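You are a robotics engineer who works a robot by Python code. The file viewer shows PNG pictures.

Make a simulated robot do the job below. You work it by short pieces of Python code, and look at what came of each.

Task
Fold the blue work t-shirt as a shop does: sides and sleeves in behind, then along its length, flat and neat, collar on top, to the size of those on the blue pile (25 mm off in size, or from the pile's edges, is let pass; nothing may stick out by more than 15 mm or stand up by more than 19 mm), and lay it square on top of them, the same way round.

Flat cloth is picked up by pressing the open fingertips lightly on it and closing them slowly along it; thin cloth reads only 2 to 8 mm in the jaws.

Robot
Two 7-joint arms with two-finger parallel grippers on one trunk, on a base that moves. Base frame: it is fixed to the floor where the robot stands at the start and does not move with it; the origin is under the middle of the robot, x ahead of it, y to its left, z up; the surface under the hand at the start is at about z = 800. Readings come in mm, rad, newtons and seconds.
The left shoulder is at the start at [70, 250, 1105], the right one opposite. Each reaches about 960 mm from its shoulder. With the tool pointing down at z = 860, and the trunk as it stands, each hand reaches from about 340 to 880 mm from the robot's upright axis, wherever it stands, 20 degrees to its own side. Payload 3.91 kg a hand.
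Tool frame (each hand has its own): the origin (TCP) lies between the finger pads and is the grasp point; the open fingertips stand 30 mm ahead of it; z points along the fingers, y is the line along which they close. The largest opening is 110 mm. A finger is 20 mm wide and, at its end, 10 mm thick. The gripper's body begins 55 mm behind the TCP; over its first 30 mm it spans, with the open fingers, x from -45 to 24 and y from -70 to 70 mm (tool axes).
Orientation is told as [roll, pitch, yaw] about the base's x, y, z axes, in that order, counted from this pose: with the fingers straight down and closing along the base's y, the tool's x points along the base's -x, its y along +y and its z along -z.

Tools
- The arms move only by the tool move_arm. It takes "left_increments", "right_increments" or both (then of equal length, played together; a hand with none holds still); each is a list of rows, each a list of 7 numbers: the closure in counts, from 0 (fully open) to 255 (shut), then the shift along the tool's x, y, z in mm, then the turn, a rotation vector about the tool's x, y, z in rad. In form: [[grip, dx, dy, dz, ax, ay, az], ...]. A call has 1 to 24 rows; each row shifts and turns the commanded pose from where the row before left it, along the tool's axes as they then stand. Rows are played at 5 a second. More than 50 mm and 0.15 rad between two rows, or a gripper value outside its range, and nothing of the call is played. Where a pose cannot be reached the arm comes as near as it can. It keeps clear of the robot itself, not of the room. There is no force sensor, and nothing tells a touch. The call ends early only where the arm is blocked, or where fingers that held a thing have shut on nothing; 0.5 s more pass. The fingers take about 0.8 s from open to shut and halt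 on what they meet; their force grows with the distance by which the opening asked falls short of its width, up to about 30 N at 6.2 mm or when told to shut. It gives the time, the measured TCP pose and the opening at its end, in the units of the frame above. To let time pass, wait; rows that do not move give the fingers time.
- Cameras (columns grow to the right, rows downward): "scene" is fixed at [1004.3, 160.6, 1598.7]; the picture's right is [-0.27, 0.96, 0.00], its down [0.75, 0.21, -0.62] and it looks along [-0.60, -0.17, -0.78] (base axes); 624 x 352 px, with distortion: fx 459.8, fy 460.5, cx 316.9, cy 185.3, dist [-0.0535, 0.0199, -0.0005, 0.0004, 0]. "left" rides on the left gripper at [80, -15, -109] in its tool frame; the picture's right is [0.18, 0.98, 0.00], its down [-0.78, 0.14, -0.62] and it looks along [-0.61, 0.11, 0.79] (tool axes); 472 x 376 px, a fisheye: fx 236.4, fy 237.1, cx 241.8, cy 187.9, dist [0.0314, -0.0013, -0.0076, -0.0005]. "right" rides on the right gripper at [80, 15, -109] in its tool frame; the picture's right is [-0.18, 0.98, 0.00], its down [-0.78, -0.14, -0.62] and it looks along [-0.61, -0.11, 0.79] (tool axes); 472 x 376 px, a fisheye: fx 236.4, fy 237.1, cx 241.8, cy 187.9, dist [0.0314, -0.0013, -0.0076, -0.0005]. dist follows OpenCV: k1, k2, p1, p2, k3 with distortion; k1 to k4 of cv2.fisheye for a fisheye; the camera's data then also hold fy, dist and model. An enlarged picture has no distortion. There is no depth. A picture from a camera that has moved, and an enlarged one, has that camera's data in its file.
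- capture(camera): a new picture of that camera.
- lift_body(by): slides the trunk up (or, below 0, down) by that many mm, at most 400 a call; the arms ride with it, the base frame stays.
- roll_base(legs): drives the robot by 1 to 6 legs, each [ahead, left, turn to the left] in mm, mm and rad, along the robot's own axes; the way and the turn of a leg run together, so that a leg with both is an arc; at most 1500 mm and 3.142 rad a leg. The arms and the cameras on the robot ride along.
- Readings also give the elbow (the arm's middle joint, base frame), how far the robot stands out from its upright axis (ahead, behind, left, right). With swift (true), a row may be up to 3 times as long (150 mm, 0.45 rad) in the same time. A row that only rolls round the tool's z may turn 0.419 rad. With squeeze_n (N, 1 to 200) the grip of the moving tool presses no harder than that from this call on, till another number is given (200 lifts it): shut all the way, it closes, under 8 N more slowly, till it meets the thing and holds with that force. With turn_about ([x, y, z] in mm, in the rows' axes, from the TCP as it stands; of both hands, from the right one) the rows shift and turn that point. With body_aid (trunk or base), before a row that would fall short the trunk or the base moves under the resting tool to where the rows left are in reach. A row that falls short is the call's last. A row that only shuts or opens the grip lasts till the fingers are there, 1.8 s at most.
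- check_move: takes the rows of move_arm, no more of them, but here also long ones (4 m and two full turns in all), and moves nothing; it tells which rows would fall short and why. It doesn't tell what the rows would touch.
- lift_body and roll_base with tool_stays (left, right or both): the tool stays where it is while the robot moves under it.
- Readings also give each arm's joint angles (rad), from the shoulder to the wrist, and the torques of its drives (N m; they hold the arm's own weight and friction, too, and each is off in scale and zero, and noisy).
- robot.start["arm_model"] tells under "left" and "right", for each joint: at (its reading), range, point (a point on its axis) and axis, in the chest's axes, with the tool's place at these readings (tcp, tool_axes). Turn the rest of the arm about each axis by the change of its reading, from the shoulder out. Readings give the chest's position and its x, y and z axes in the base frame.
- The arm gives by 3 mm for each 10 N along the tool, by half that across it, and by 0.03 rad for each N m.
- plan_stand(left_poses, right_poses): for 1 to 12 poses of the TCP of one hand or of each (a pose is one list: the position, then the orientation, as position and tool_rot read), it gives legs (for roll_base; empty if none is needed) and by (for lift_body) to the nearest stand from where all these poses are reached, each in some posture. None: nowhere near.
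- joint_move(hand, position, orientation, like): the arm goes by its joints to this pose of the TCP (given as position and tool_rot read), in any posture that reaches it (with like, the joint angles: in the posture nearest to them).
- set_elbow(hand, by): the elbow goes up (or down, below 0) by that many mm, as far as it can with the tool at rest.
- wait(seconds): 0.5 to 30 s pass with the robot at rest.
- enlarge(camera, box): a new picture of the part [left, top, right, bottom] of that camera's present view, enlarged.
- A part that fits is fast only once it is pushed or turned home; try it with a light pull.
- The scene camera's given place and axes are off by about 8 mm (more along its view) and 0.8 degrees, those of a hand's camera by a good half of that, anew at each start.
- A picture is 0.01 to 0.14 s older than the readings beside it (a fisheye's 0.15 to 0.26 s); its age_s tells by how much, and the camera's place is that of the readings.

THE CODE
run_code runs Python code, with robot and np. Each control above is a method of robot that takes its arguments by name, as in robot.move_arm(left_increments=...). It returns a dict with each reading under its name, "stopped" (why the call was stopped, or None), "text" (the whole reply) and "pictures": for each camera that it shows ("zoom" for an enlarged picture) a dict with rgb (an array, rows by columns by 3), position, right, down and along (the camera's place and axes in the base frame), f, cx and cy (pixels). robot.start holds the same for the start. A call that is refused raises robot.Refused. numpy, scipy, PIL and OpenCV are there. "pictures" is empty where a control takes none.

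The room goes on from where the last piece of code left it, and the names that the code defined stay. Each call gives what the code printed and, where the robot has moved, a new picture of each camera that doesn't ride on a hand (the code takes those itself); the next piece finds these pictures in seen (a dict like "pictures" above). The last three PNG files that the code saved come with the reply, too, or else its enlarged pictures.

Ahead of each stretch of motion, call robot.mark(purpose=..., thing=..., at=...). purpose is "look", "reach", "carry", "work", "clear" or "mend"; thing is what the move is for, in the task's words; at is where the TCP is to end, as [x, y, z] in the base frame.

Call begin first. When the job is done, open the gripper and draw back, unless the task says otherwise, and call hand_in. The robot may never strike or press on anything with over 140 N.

Request:
begin()

```text
The code runs in /workdir/runs/start0.
clock: 0.0
left_position: [579.2, 254.6, 1082.7]
left_tool_rot: [0.004, -0.002, -0.004]
left_grip_width: 110.0
left_joint angles: [1.988, 0.822, -1.696, 1.723, 1.871, -1.707, 0.899]
left_joint torques: [26.87, -3.08, 11.31, -2.62, 0.11, -0.21, -0.13]
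left_elbow: [333.0, 530.0, 1219.1]
right_position: [438.3, -248.5, 1140.5]
right_tool_rot: [0.003, -0.007, -0.002]
right_grip_width: 110.0
right_joint angles: [2.299, 0.963, -1.773, 2.072, -1.026, 1.719, -2.032]
right_joint torques: [12.03, -6.96, 5.82, -5.84, -0.05, 0.02, 0.09]
right_elbow: [254.9, -567.0, 1263.9]
trunk travel left (down, up): [-540.0, 400.0]
robot x, y, heading: [0.3, -0.2, 0.0]
stands out: [630.0, 290.0, 600.0, 640.0]
chest position: [3.9, -0.3, 1104.7]
chest axes: [[1.0, 0.0, -0.0035], [0.0, 1.0, 0.0001], [0.0035, -0.0001, 1.0]]
at 0 s; pictures: scene
```

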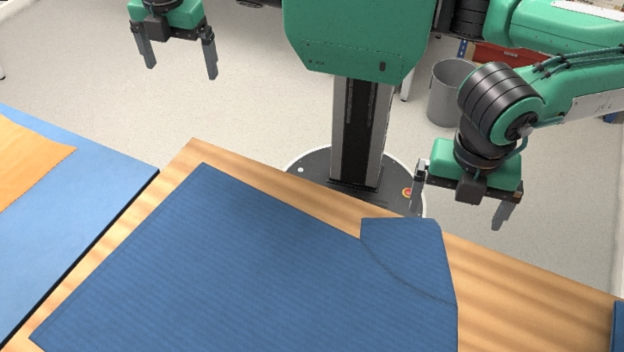

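```python
import pprint
from PIL import Image
print(robot.start.keys())
pprint.pprint(robot.start['arm_model'])
P={}
for c in ['left','right','scene']:
    r=robot.capture(camera=c)
    p=r['pictures'][c]; P[c]=p
    print(c,{k:v for k,v in p.items() if k!='rgb'})
    Image.fromarray(p['rgb']).resize((p['rgb'].shape[1]*2,p['rgb'].shape[0]*2),Image.LANCZOS).save(c+'0.png')
print(r['text'])
```

```text
dict_keys(['stopped', 'text', 'clock', 'left_position', 'left_tool_rot', 'left_grip_width', 'left_joint angles', 'left_joint torques', 'left_elbow', 'right_position', 'right_tool_rot', 'right_grip_width', 'right_joint angles', 'right_joint torques', 'right_elbow', 'trunk travel left (down, up)', 'robot x, y, heading', 'stands out', 'chest position', 'chest axes', 'pictures', 'arm_model'])
{'left': {'at': [1.98758,
                 0.82222,
                 -1.69663,
                 1.72264,
                 1.87117,
                 -1.70693,
                 0.89937],
          'axis': [[0.0, -1.0, 0.0001],
                   [-0.408, 0.0001, 0.913],
                   [-0.6214, -0.7326, -0.2776],
                   [0.3208, 0.0853, -0.9433],
                   [-0.6126, 0.7783, -0.1379],
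                   [-0.785, -0.6195, -0.0093],
                   [-0.0086, -0.0041, 1.0]],
          'point': [[66.1, 174.5, 0.5],
                    [66.1, 250.1, 0.5],
                    [140.7, 338.0, 33.9],
                    [329.0, 529.7, 115.2],
                    [416.0, 449.9, 137.6],
                    [570.1, 254.1, 172.3],
                    [570.6, 254.4, 117.3]],
          'range': [[-1.15192, 2.96706],
                    [-0.40143, 2.56563],
                    [-2.56563, 2.56563],
                    [0.03491, 2.51327],
                    [-2.86234, 2.86234],
                    [-2.00713, 2.00713],
                    [-3.00197, 3.00197]],
          'slides': [False, False, False, False, False, False, False],
          'tcp': [571.7, 254.9, -17.7],
          'tool_axes': [[-1.0, 0.0034, -0.0086],
                        [0.0033, 1.0, 0.0041],
                        [0.0086, 0.0041, -1.0]]},
 'right': {'at': [2.29808,
                  0.96395,
                  -1.77308,
                  2.07171,
                  -1.02713,
                  1.71863,
                  -2.03104],
           'axis': [[0.0, -1.0, 0.0001],
                    [0.6675, -0.0001, -0.7446],
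                    [0.4246, -0.8214, 0.3807],
                    [-0.531, 0.1147, 0.8396],
                    [0.4393, 0.8845, 0.157],
                    [-0.8948, 0.4463, -0.0107],
                    [0.0139, 0.0041, -0.9999]],
           'point': [[66.1, -174.3, 0.6],
                     [66.1, -249.9, 0.6],
                     [117.1, -348.5, 46.3],
                     [250.6, -567.3, 160.6],
                     [317.2, -471.6, 189.6],
                     [427.7, -249.1, 229.1],
                     [428.5, -248.8, 174.1]],
           'range': [[-1.15192, 2.96706],
                     [-0.40143, 2.56563],
                     [-2.56563, 2.56563],
                     [0.03491, 2.51327],
                     [-2.86234, 2.86234],
                     [-2.00713, 2.00713],
                     [-3.00197, 3.00197]],
           'slides': [False, False, False, False, False, False, False],
           'tcp': [430.3, -248.3, 39.1],
           'tool_axes': [[-0.9999, 0.0024, -0.0139],
                         [0.0023, 1.0, 0.0041],
                         [0.0139, 0.0041, -0.9999]]}}
left {'position': array([ 498.1,  238.6, 1192. ]), 'right': array([-0.1761,  0.9844,  0.0037]), 'down': array([0.7755, 0.1364, 0.6164]), 'along': array([ 0.6063,  0.1115, -0.7874]), 'f': 236.4, 'cx': 241.8, 'cy': 187.9, 'fy': 237.1, 'dist': array([ 0.0314, -0.0013, -0.0076, -0.0005]), 'model': 'fisheye', 'age_s': 0.2}
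right {'position': array([ 357.2, -234.8, 1248.8]), 'right': array([0.1794, 0.9838, 0.0047]), 'down': array([ 0.7718, -0.1437,  0.6194]), 'along': array([ 0.61  , -0.1074, -0.7851]), 'f': 236.4, 'cx': 241.8, 'cy': 187.9, 'fy': 237.1, 'dist': array([ 0.0314, -0.0013, -0.0076, -0.0005]), 'model': 'fisheye', 'age_s': 0.203}
scene {'position': array([1004.3,  160.6, 1598.7]), 'right': array([-0.2687,  0.9632,  0.    ]), 'down': array([ 0.7532,  0.2101, -0.6233]), 'along': array([-0.6004, -0.1675, -0.782 ]), 'f': 459.8, 'cx': 316.9, 'cy': 185.3, 'fy': 460.5, 'dist': array([-0.0535,  0.0199, -0.0005,  0.0004,  0.    ]), 'model': 'radial', 'age_s': 0.106}
taken
at 0 s; pictures: left0.png, right0.png, scene0.png
```

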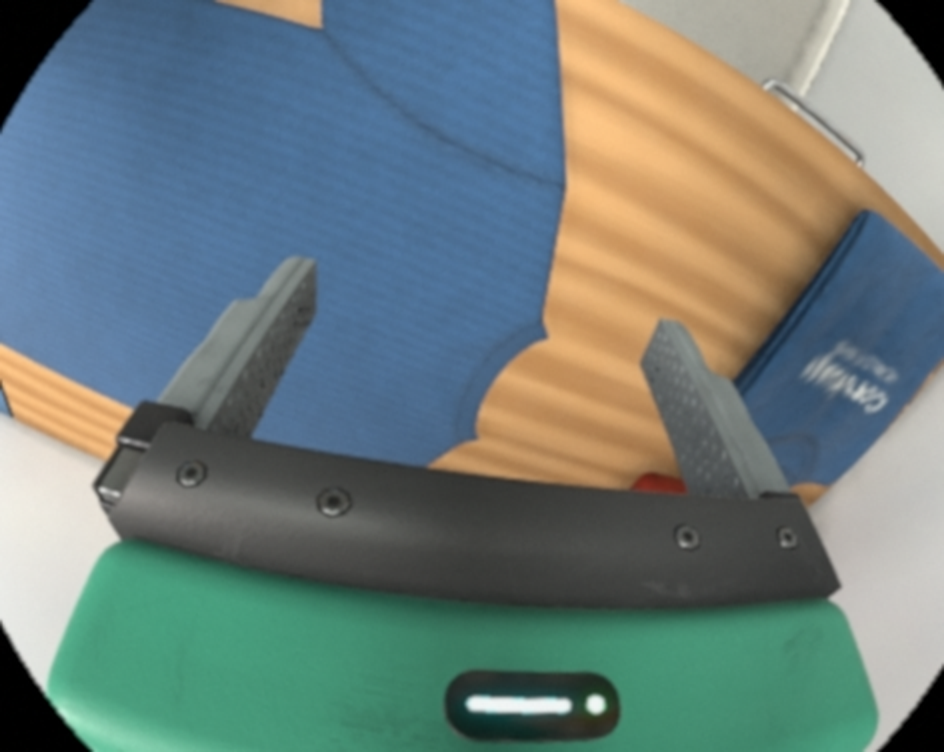

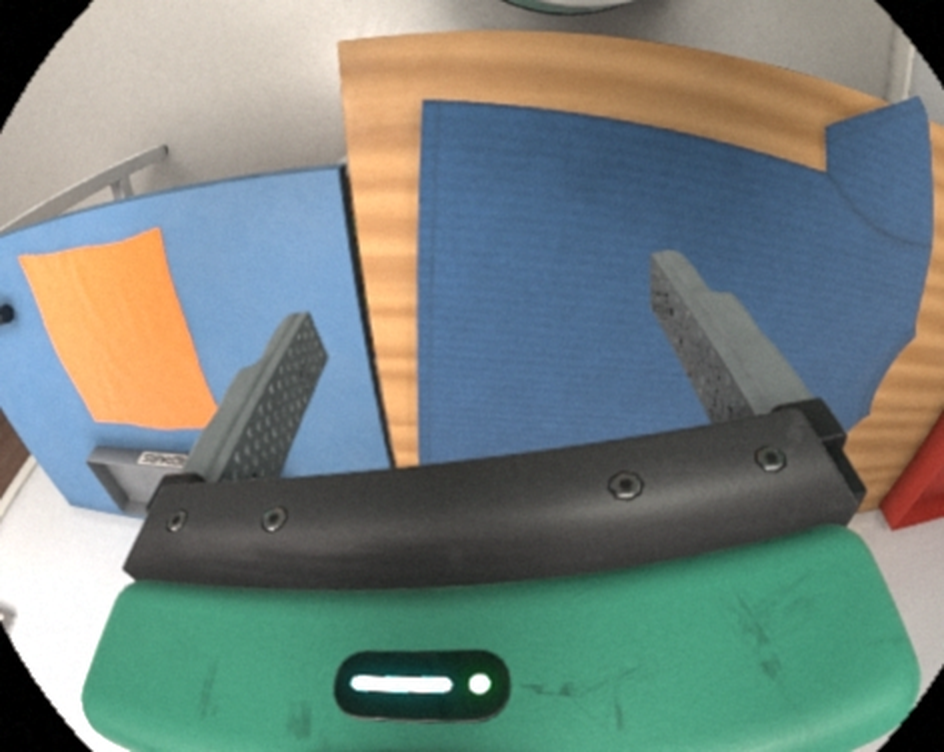

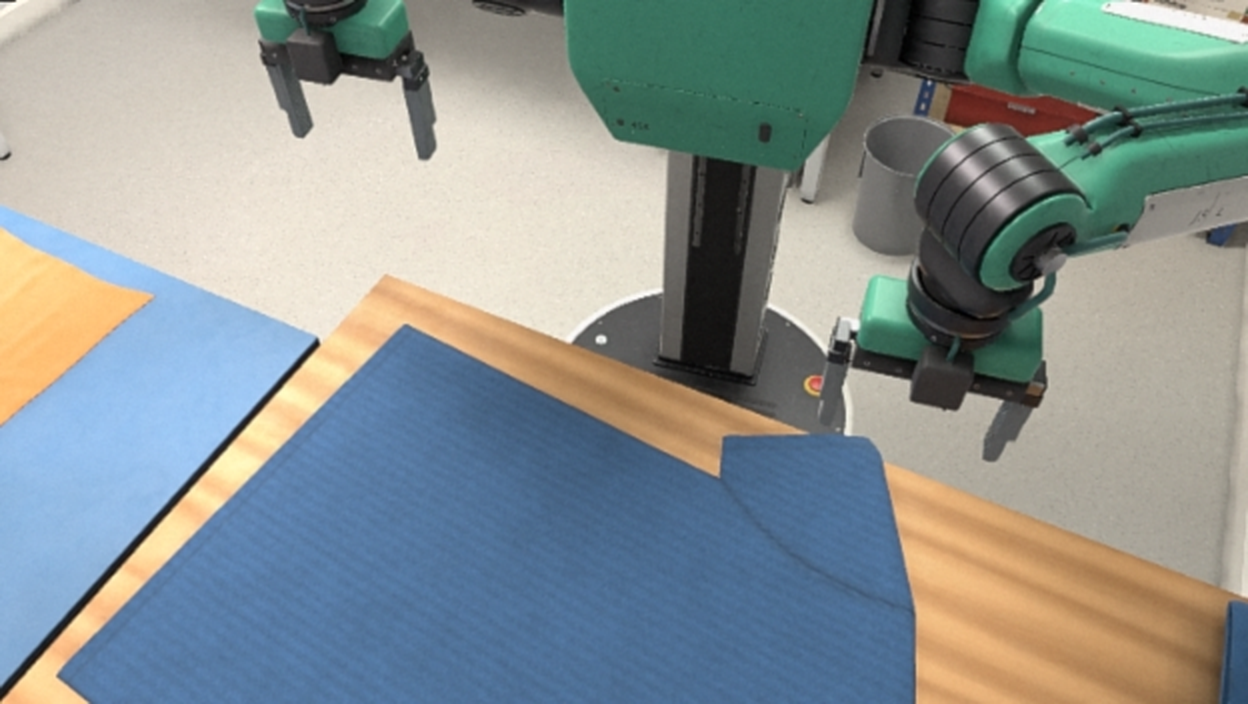

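```python
import cv2
from PIL import ImageDraw
def proj(p,X):
    X=np.asarray(X,float); d=X-p['position']
    x=d@p['right']; y=d@p['down']; z=d@p['along']
    fy=p.get('fy',p['f']); m=p.get('model',None); k=p.get('dist',None)
    if m=='fisheye':
        r=np.hypot(x,y)+1e-9; th=np.arctan2(r,z)
        td=th*(1+k[0]*th**2+k[1]*th**4+k[2]*th**6+k[3]*th**8)
        u=p['cx']+p['f']*td*x/r; v=p['cy']+fy*td*y/r
        bad=th>1.3
    else:
        a=x/z;b=y/z
        if k is not None and m=='radial':
            r2=a*a+b*b; s=1+k[0]*r2+k[1]*r2**2+k[4]*r2**3
            a,b=a*s+2*k[2]*a*b+k[3]*(r2+2*a*a), b*s+k[2]*(r2+2*b*b)+2*k[3]*a*b
        u=p['cx']+p['f']*a; v=p['cy']+fy*b; bad=z<=1
    u=np.where(bad,-1e4,u); v=np.where(bad,-1e4,v)
    return np.stack([u,v],-1)
def ray(p,u,v):
    fy=p.get('fy',p['f']); m=p.get('model',None); k=p.get('dist',None)
    K=np.array([[p['f'],0,p['cx']],[0,fy,p['cy']],[0,0,1.]])
    pt=np.array([[[u,v]]],float)
    if m=='fisheye':
        a=(u-p['cx'])/p['f']; b=(v-p['cy'])/fy; td=np.hypot(a,b)+1e-12; th=td
        for i in range(30):
            th=th-(th*(1+k[0]*th**2+k[1]*th**4+k[2]*th**6+k[3]*th**8)-td)/(1+3*k[0]*th**2+5*k[1]*th**4+7*k[2]*th**6+9*k[3]*th**8)
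        c=np.array([np.sin(th)*a/td,np.sin(th)*b/td,np.cos(th)])
    elif m=='radial':
        a,b=cv2.undistortPoints(pt,K,np.array(k,float))[0,0]; c=np.array([a,b,1])
    else: c=np.array([(u-p['cx'])/p['f'],(v-p['cy'])/fy,1])
    d=c[0]*p['right']+c[1]*p['down']+c[2]*p['along']
    return d/np.linalg.norm(d)
def onz(p,u,v,z=800):
    d=ray(p,u,v); t=(z-p['position'][2])/d[2]; return p['position']+t*d
def tri(obs):
    A=np.zeros((3,3));b=np.zeros(3)
    for p,u,v in obs:
        d=ray(p,u,v); M=np.eye(3)-np.outer(d,d); A+=M;b+=M@p['position']
    X=np.linalg.solve(A,b)
    return X,[np.linalg.norm(np.cross(X-p['position'],ray(p,u,v))) for p,u,v in obs]
def ortho(p,xr=(250,1250),yr=(-600,950),z=800,s=1.0,grid=100,name=None):
    # picture: right = +y, down = +x
    xs=np.arange(xr[0],xr[1],1/s); ys=np.arange(yr[0],yr[1],1/s)
    Y,X=np.meshgrid(ys,xs); uv=proj(p,np.stack([X,Y,np.full_like(X,z)],-1)).astype(np.float32)
    im=cv2.remap(p['rgb'],uv[...,0],uv[...,1],cv2.INTER_CUBIC)
    if grid:
        I=Image.fromarray(im); D=ImageDraw.Draw(I,'RGBA')
        for x in range(int(np.ceil(xr[0]/grid)*grid),int(xr[1]),grid):
            D.line([(0,(x-xr[0])*s),(im.shape[1],(x-xr[0])*s)],fill=(255,255,255,70)); D.text((2,(x-xr[0])*s),str(x),fill=(255,255,0))
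        for y in range(int(np.ceil(yr[0]/grid)*grid),int(yr[1]),grid):
            D.line([((y-yr[0])*s,0),((y-yr[0])*s,im.shape[0])],fill=(255,255,255,70)); D.text(((y-yr[0])*s+2,2),str(y),fill=(255,255,0))
        im=np.array(I)
    if name: Image.fromarray(im).save(name)
    return im
for c in P: ortho(P[c],xr=(200,1300),yr=(-600,1050),s=0.9,name='o_'+c+'.png')
```

```text
at 0 s; pictures: o_left.png, o_right.png, o_scene.png
```

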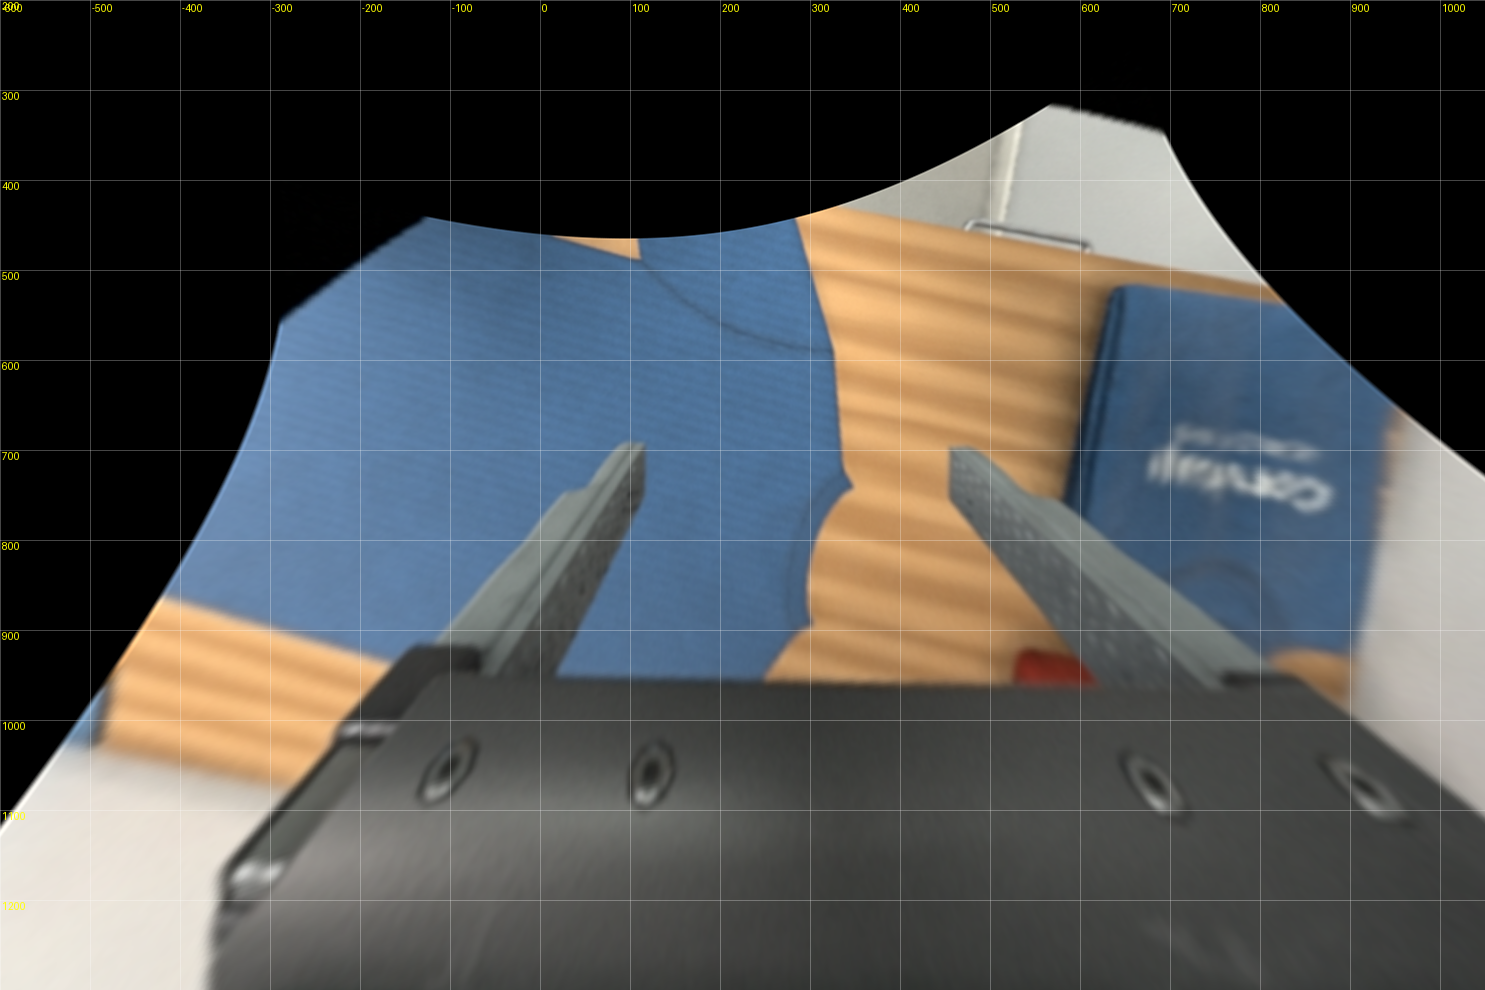

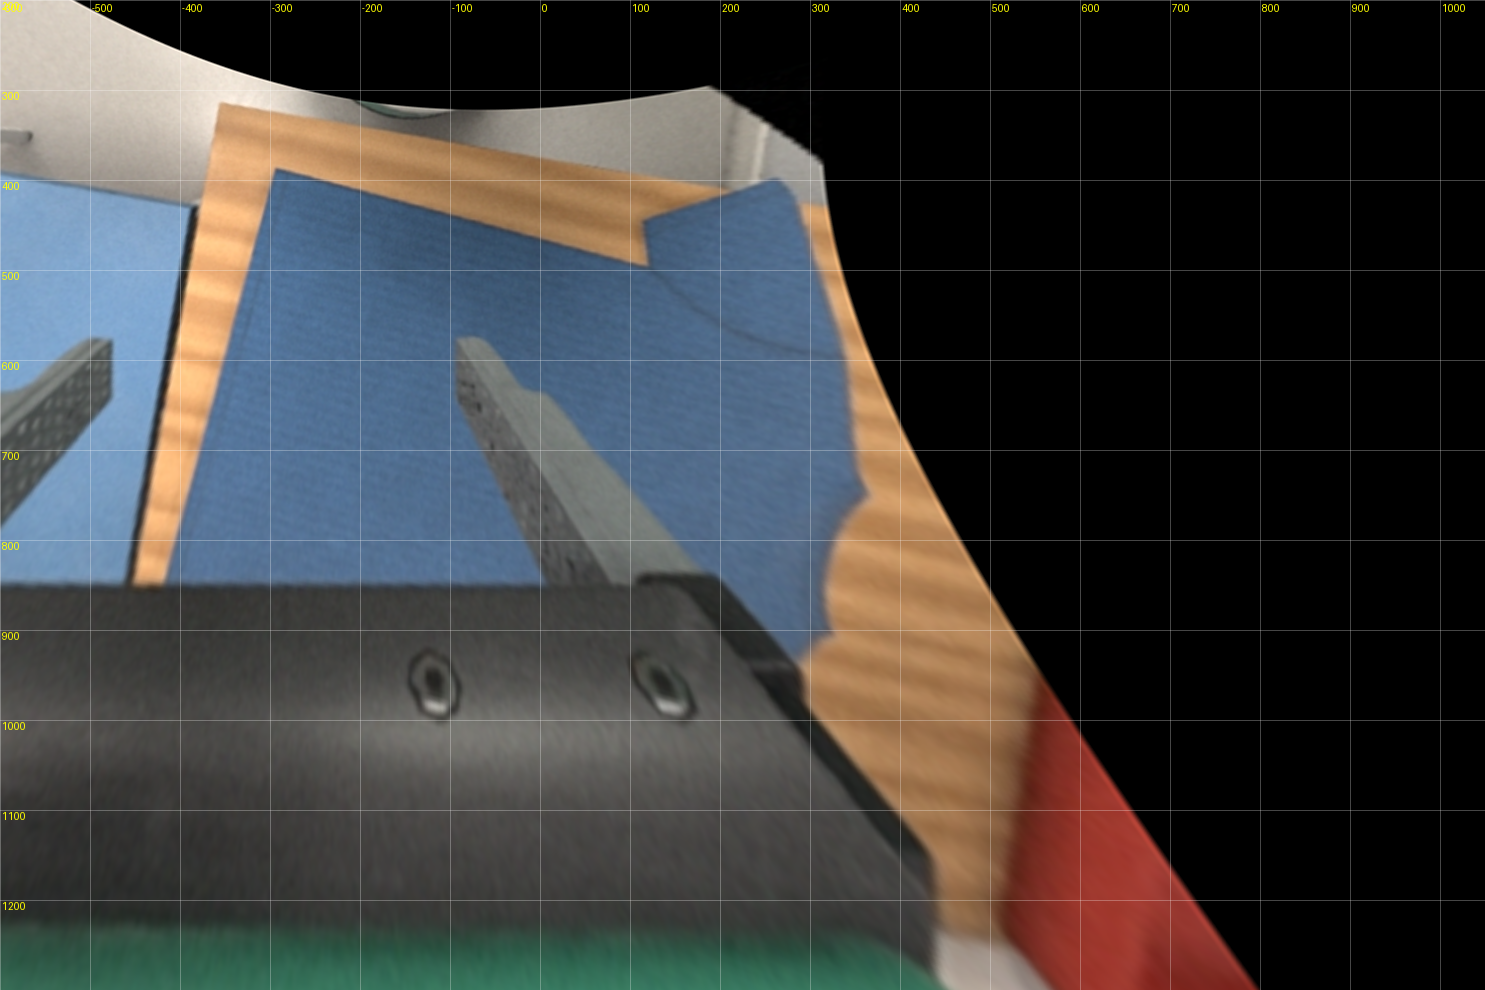

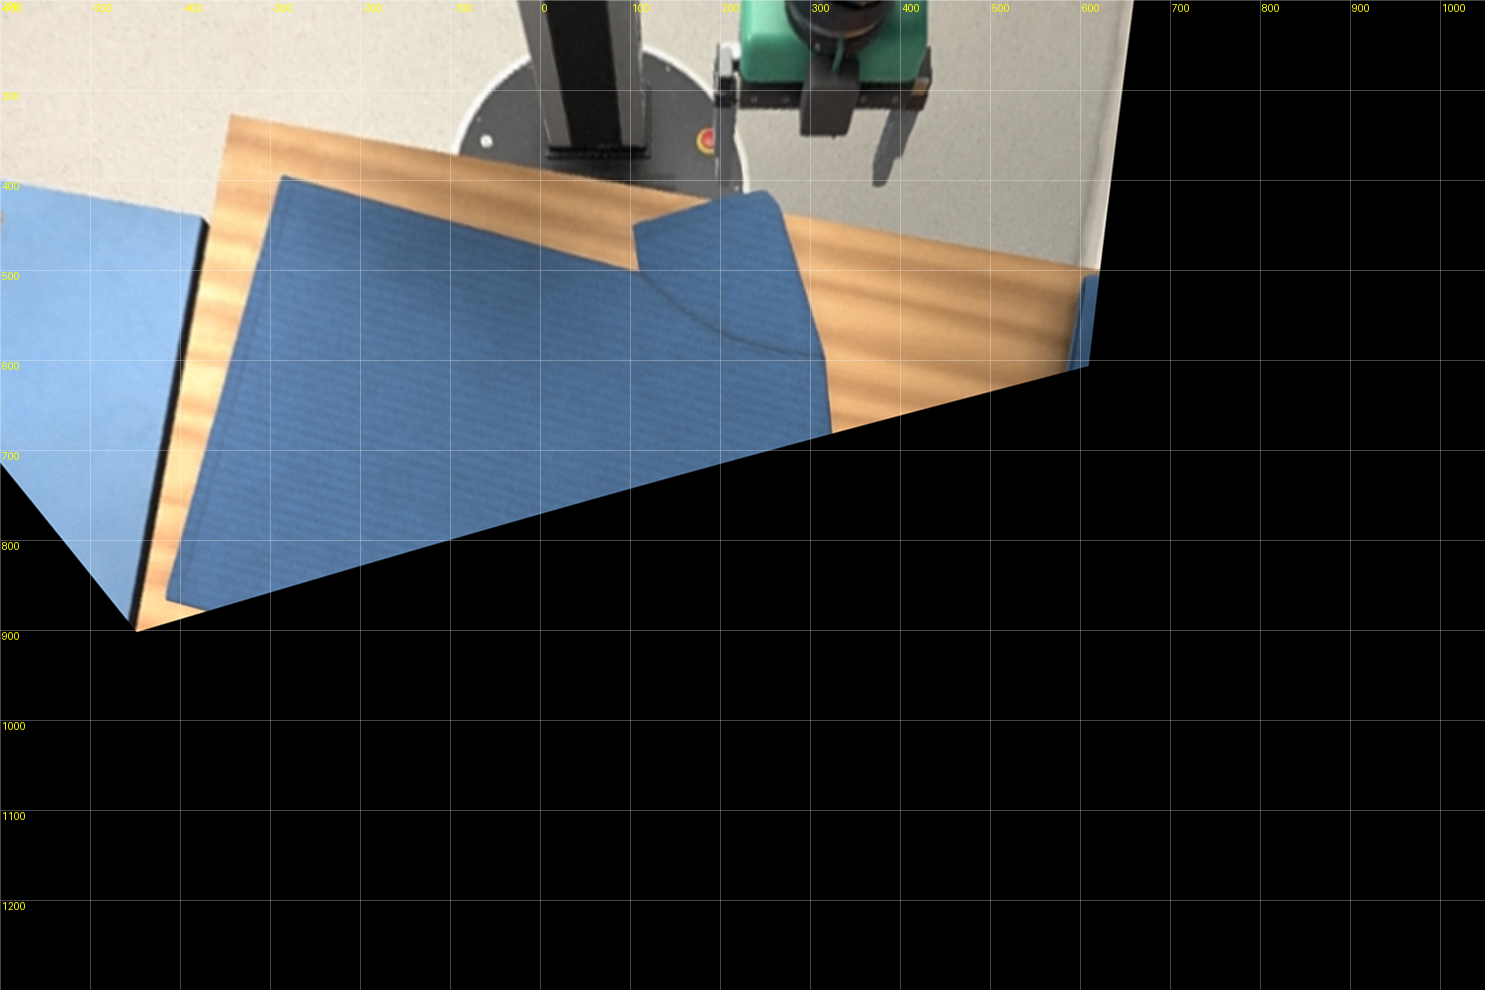

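```python
Z={}
def zoom(cam,box,name):
    r=robot.enlarge(camera=cam,box=box); p=r['pictures']['zoom']; Z[name]=p
    Image.fromarray(p['rgb']).save(name+'.png'); print(name,p['rgb'].shape,{k:v for k,v in p.items() if k!='rgb'})
    return p
zoom('left',[330,80,472,270],'zl_pile')
zoom('scene',[560,270,624,352],'zs_pile')
zoom('right',[380,150,472,290],'zr_red')
```

```text
zl_pile (472, 472, 3) {'position': array([ 498.1,  238.6, 1192. ]), 'right': array([-0.1761,  0.9844,  0.0037]), 'down': array([0.7755, 0.1364, 0.6164]), 'along': array([ 0.6063,  0.1115, -0.7874]), 'f': 369.9, 'cx': -129.5, 'cy': 273.8, 'age_s': 0.2}
zs_pile (350, 624, 3) {'position': array([1004.3,  160.6, 1598.7]), 'right': array([-0.2687,  0.9632,  0.    ]), 'down': array([ 0.7532,  0.2101, -0.6233]), 'along': array([-0.6004, -0.1675, -0.782 ]), 'f': 1897.6, 'cx': -772.6, 'cy': -354.9, 'age_s': 0.106}
zr_red (472, 472, 3) {'position': array([ 357.2, -234.8, 1248.8]), 'right': array([0.1794, 0.9838, 0.0047]), 'down': array([ 0.7718, -0.1437,  0.6194]), 'along': array([ 0.61  , -0.1074, -0.7851]), 'f': 509.8, 'cx': -330.5, 'cy': 119.2, 'age_s': 0.203}
at 0 s; pictures: zl_pile.png, zs_pile.png, zr_red.png
```

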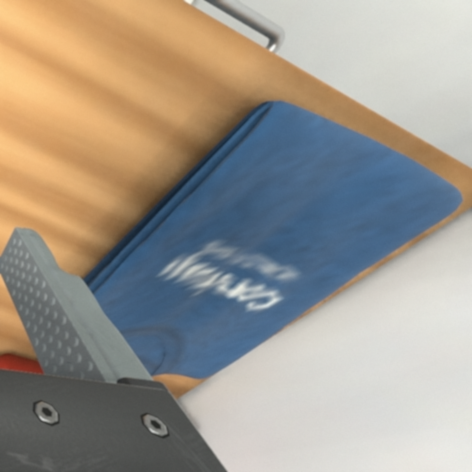

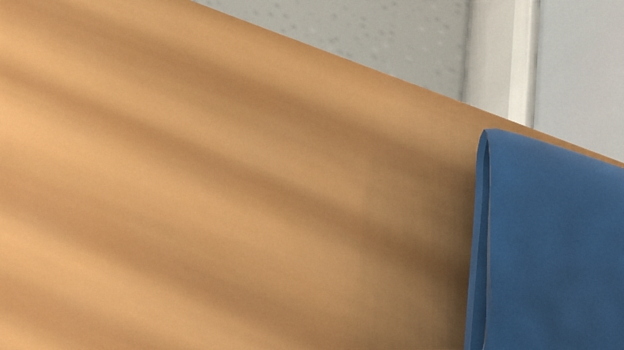

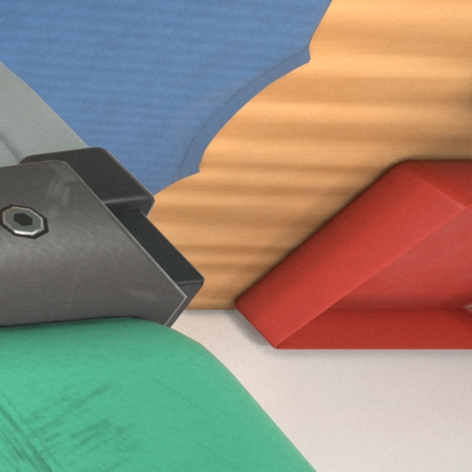

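```python
a=zoom('scene',[150,110,306,198],'zs_hem')
b=zoom('scene',[330,200,486,320],'zs_slv')
c=zoom('scene',[0,264,156,352],'zs_far')
def up(p,name,s=2):
    Image.fromarray(p['rgb']).resize((p['rgb'].shape[1]*s,p['rgb'].shape[0]*s),Image.LANCZOS).save(name+'.png')
up(a,'zs_hem');up(b,'zs_slv');up(c,'zs_far')
```

```text
zs_hem (350, 624, 3) {'position': array([1004.3,  160.6, 1598.7]), 'right': array([-0.2687,  0.9632,  0.    ]), 'down': array([ 0.7532,  0.2101, -0.6233]), 'along': array([-0.6004, -0.1675, -0.782 ]), 'f': 1818.1, 'cx': 666.2, 'cy': 299.6, 'age_s': 0.106}
zs_slv (350, 624, 3) {'position': array([1004.3,  160.6, 1598.7]), 'right': array([-0.2687,  0.9632,  0.    ]), 'down': array([ 0.7532,  0.2101, -0.6233]), 'along': array([-0.6004, -0.1675, -0.782 ]), 'f': 1326.7, 'cx': 46.2, 'cy': -42.4, 'age_s': 0.106}
zs_far (350, 624, 3) {'position': array([1004.3,  160.6, 1598.7]), 'right': array([-0.2687,  0.9632,  0.    ]), 'down': array([ 0.7532,  0.2101, -0.6233]), 'along': array([-0.6004, -0.1675, -0.782 ]), 'f': 1749.9, 'cx': 1240.8, 'cy': -301.7, 'age_s': 0.106}
at 0 s; pictures: zs_hem.png, zs_slv.png, zs_far.png
```

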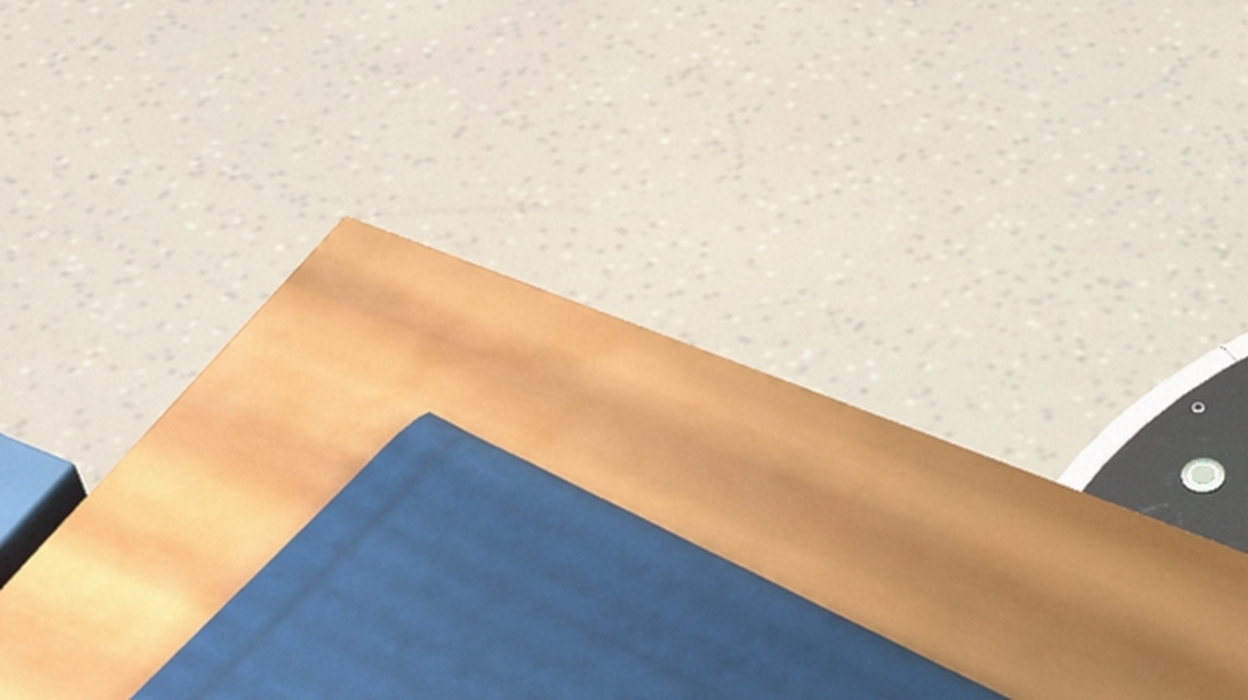

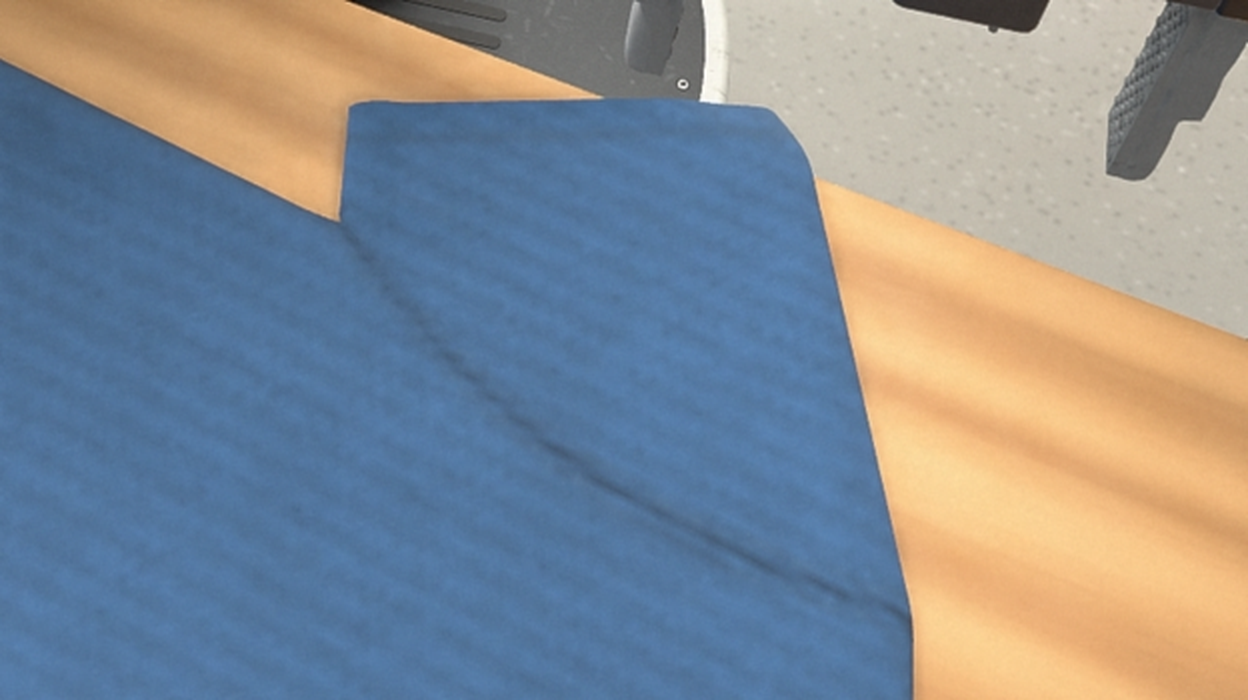

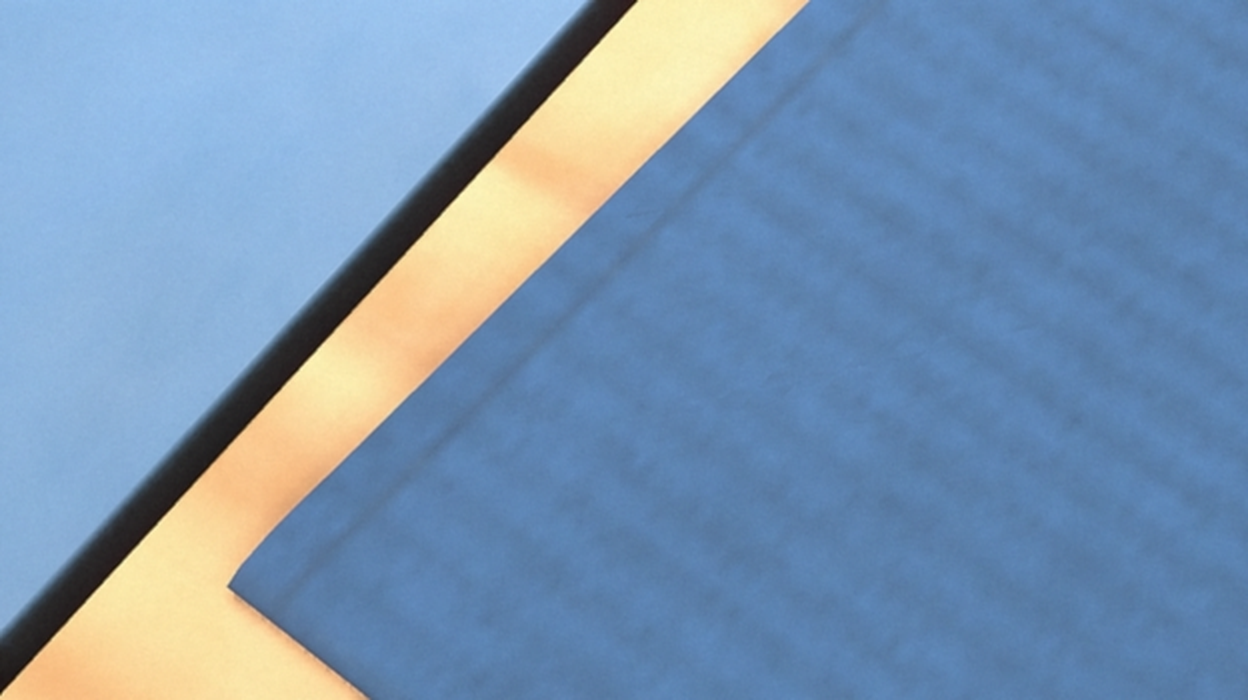

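```python
a=zoom('right',[150,0,270,100],'zr_hem')
b=zoom('right',[380,30,472,220],'zr_slv')
c=zoom('left',[130,0,330,240],'zl_col')
up(a,'zr_hem');up(b,'zr_slv');up(c,'zl_col')
```

```text
zr_hem (472, 472, 3) {'position': array([ 357.2, -234.8, 1248.8]), 'right': array([0.1794, 0.9838, 0.0047]), 'down': array([ 0.7718, -0.1437,  0.6194]), 'along': array([ 0.61  , -0.1074, -0.7851]), 'f': 708.3, 'cx': 365.8, 'cy': 747.1, 'age_s': 0.203}
zr_slv (472, 472, 3) {'position': array([ 357.2, -234.8, 1248.8]), 'right': array([0.1794, 0.9838, 0.0047]), 'down': array([ 0.7718, -0.1437,  0.6194]), 'along': array([ 0.61  , -0.1074, -0.7851]), 'f': 201.5, 'cx': 39.7, 'cy': 431.9, 'age_s': 0.203}
zl_col (472, 472, 3) {'position': array([ 498.1,  238.6, 1192. ]), 'right': array([-0.1761,  0.9844,  0.0037]), 'down': array([0.7755, 0.1364, 0.6164]), 'along': array([ 0.6063,  0.1115, -0.7874]), 'f': 354.6, 'cx': 263.6, 'cy': 386.8, 'age_s': 0.2}
at 0 s; pictures: zr_hem.png, zr_slv.png, zl_col.png
```

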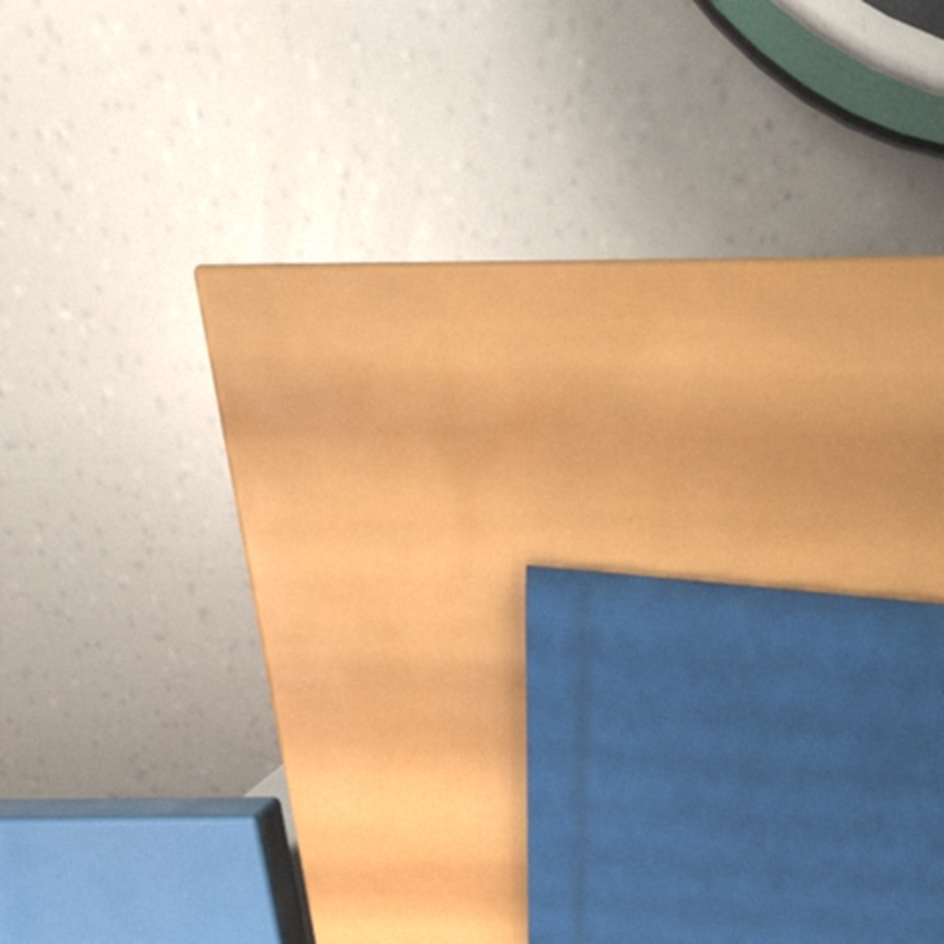

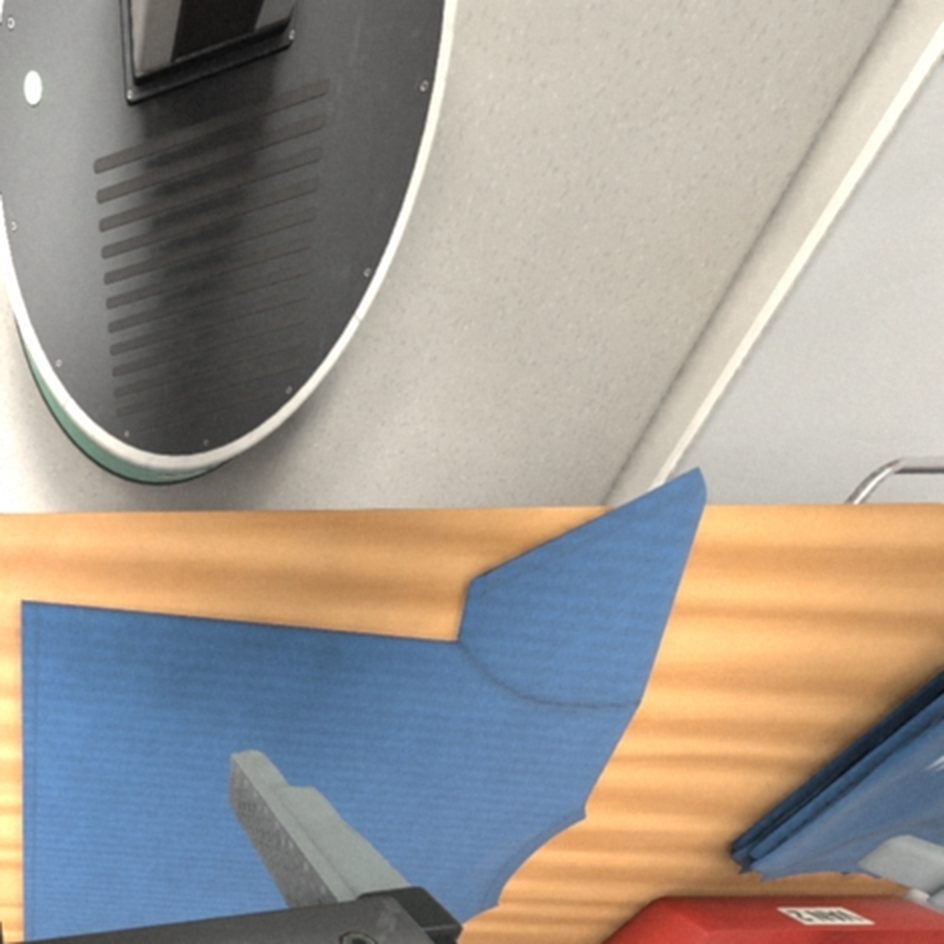

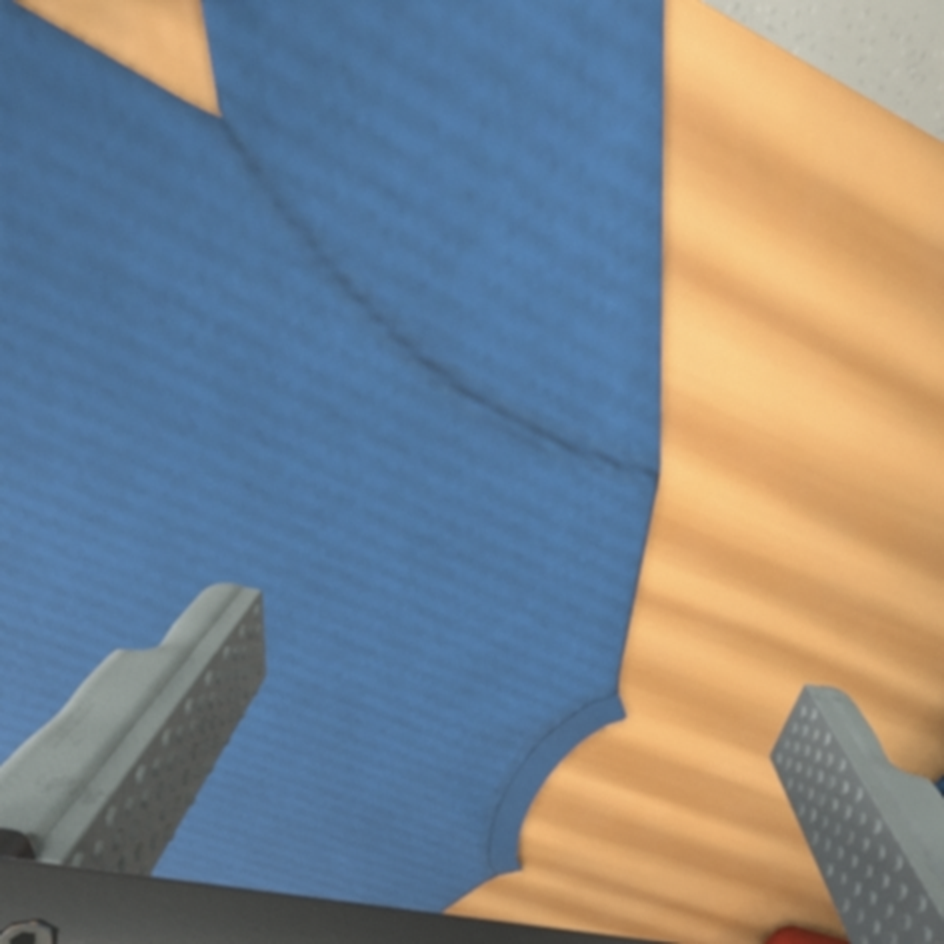

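```python
np.set_printoptions(precision=1,suppress=True,linewidth=160)
def o2(n,u,v,s=2): return (Z[n],(u+.5)/s-.5,(v+.5)/s-.5)
F={'tablecorner':[o2('zs_hem',345,216),o2('zr_hem',194,266)],
 'hemN':[o2('zs_hem',429,412),o2('zr_hem',527,565),o2('zr_slv',22,601)],
 'hemF':[o2('zs_far',227,586)],
 'armpit':[o2('zs_slv',340,222),o2('zr_slv',457,640),o2('zl_col',221,117)],
 'slvU':[o2('zs_slv',349,104),o2('zr_slv',469,581)],
 'slvT':[o2('zs_slv',770,108),o2('zr_slv',698,467)],
 'shoulder':[o2('zs_slv',912,616),o2('zr_slv',640,704),o2('zl_col',660,473)],
 'neckN':[o2('zr_slv',586,819),o2('zl_col',626,716)],
 'neckF':[o2('zr_slv',498,905),o2('zl_col',522,869)],
 'pileNR':[o2('zs_pile',487,129,1),o2('zl_pile',272,101,1)],
}
for k,o in F.items():
    print(k,[onz(*x,z=802) for x in o], tri(o) if len(o)>1 else '')
```

```text
tablecorner [array([ 329.2, -341.5,  802. ]), array([ 314.2, -355.1,  802. ])] (array([ 310.8, -358.5,  779.4]), [np.float64(2.8102554640064783), np.float64(2.810255464006534)])
hemN [array([ 396. , -283.3,  802. ]), array([ 386.2, -293.1,  802. ]), array([ 387.2, -292.9,  802. ])] (array([ 386.9, -293.4,  788.8]), [np.float64(2.8854595888136334), np.float64(1.377429840696788), np.float64(1.6666586940795267)])
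hemF [array([ 866.9, -414. ,  802. ])] 
armpit [array([501.9, 110.6, 802. ]), array([495.5, 119.8, 802. ]), array([487.8, 112.3, 802. ])] (array([494. , 113.3, 802.3]), [np.float64(7.435751528101992), np.float64(4.859828039100719), np.float64(6.329462863830118)])
slvU [array([451.9, 103.1, 802. ]), array([445.6, 111.9, 802. ])] (array([448.2, 106.3, 803. ]), [np.float64(4.909418325171548), np.float64(4.909418325171462)])
slvT [array([412.6, 250.7, 802. ]), array([397.2, 261.8, 802. ])] (array([402.2, 255.8, 799.3]), [np.float64(7.949273072460679), np.float64(7.949273072460698)])
shoulder [array([596.4, 316.6, 802. ]), array([598. , 339.3, 802. ]), array([588.9, 326.8, 802. ])] (array([592.5, 322.6, 808.1]), [np.float64(9.042755131516481), np.float64(5.501139445440883), np.float64(5.772226173098702)])
neckN [array([751.2, 367.5, 802. ]), array([739.5, 348.9, 802. ])] (array([732.8, 344. , 818.5]), [np.float64(3.040856225883474), np.float64(3.0408562258834437)])
neckF [array([901.4, 324.7, 802. ]), array([891.7, 306. , 802. ])] (array([878.6, 303.2, 817.9]), [np.float64(2.1379344934049658), np.float64(2.1379344934050177)])
pileNR [array([507.5, 605.5, 802. ]), array([517.3, 645. , 802. ])] (array([520. , 596.6, 835.8]), [np.float64(10.195500599268831), np.float64(10.195500599268941)])
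at 0 s; pictures: none, as the robot has not moved
```

```python
from scipy.optimize import least_squares
from scipy.spatial.transform import Rotation as Rot
def camname(p):
    if abs(p['position'][2]-1598.7)<1: return 'scene'
    return p['cam']
for n,p in Z.items(): p['cam']={'l':'left','r':'right','s':'scene'}[n[1]]
for n,p in P.items(): p['cam']=n
def corr(p,e):
    # e: 3 shift in cam axes, 3 rotvec in cam axes
    M=np.stack([p['right'],p['down'],p['along']],1)
    U,_,Vt=np.linalg.svd(M); M=U@Vt
    M2=M@Rot.from_rotvec(e[3:]).as_matrix()
    q=dict(p); q['position']=p['position']+M@e[:3]; q['right'],q['down'],q['along']=M2[:,0],M2[:,1],M2[:,2]
    return q
CAL={c:np.zeros(6) for c in ['scene','left','right']}
def C(p): return corr(p,CAL[p['cam']])
def BA(F,free=(),known=(),h0=800,hs=6,dz={}):
    names=[k for k in F if len(F[k])>1]
    x0=[np.zeros(18),[h0]]+[onz(*F[k][0],z=h0) for k in names]; x0=np.concatenate(x0)
    sc=np.array([5,5,8,.009,.009,.009]+[3.5,3.5,3.5,.007,.007,.007]*2)
    def res(x):
        e={'scene':x[:6],'left':x[6:12],'right':x[12:18]}; r=[x[:18]/sc,[(x[18]-h0)/hs]]
        for i,k in enumerate(names):
            X=x[19+3*i:22+3*i]
            if k not in free: r.append([(X[2]-x[18]-dz.get(k,2))/1.0])
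            for p,u,v in F[k]:
                q=corr(p,e[p['cam']]); d=ray(q,u,v); r.append(np.cross(X-q['position'],d)/1.2)
        for X,(p,u,v),s in known:
            q=corr(p,e[p['cam']]); d=ray(q,u,v); r.append(np.cross(X-q['position'],d)/s)
        return np.concatenate(r)
    s=least_squares(res,x0,x_scale=np.concatenate([sc,np.ones(len(x0)-18)])); x=s.x
    print('cost',s.cost,'h',x[18])
    for j,c in enumerate(['scene','left','right']):
        CAL[c]=x[6*j:6*j+6]; print(c,CAL[c][:3],CAL[c][3:]*1000)
    out={}
    for i,k in enumerate(names):
        X=x[19+3*i:22+3*i]; out[k]=X
        print(k,X,np.array([np.linalg.norm(np.cross(X-C(p)['position'],ray(C(p),u,v))) for p,u,v in F[k]]))
    return out
pts=BA(F,free=('slvT','pileNR'),dz={'tablecorner':0})
a=zoom('scene',[115,30,235,98],'zs_rf'); b=zoom('scene',[400,160,540,240],'zs_lf')
up(a,'zs_rf');up(b,'zs_lf')
```

```text
cost 9.149991275195928 h 806.6509739179309
scene [  0.6  -3.7 -15.3] [12.3  0.4 -2.7]
left [-2.4 -1.2  2.7] [ 4.2 -1.4 -6.9]
right [ 1.5 -3.1  1.1] [ 6.7 -7.1 -2. ]
tablecorner [ 309.7 -353.8  806.5] [0.3 0.2]
hemN [ 381.  -292.4  808.7] [0.3 0.5 0.5]
armpit [488.4 110.  808.1] [0.5 0.7 0.4]
slvU [438.8 102.  808.8] [0.6 0.6]
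slvT [393.1 253.2 803.1] [0.1 0.1]
shoulder [586.3 319.8 808.8] [0.5 0.6 0.6]
neckN [732.7 342.8 809. ] [1.1 0.7]
neckF [878.6 301.6 808.9] [0.8 1. ]
pileNR [513.8 596.6 838.9] [0.3 0.3]
zs_rf (350, 624, 3) {'position': array([1004.3,  160.6, 1598.7]), 'right': array([-0.3,  1. ,  0. ]), 'down': array([ 0.8,  0.2, -0.6]), 'along': array([-0.6, -0.2, -0.8]), 'f': 2302.9, 'cx': 1031.1, 'cy': 788.1, 'age_s': 0.106}
zs_lf (350, 624, 3) {'position': array([1004.3,  160.6, 1598.7]), 'right': array([-0.3,  1. ,  0. ]), 'down': array([ 0.8,  0.2, -0.6]), 'along': array([-0.6, -0.2, -0.8]), 'f': 1992.9, 'cx': -357.9, 'cy': 110.3, 'age_s': 0.106}
at 0 s; pictures: zs_rf.png, zs_lf.png
```

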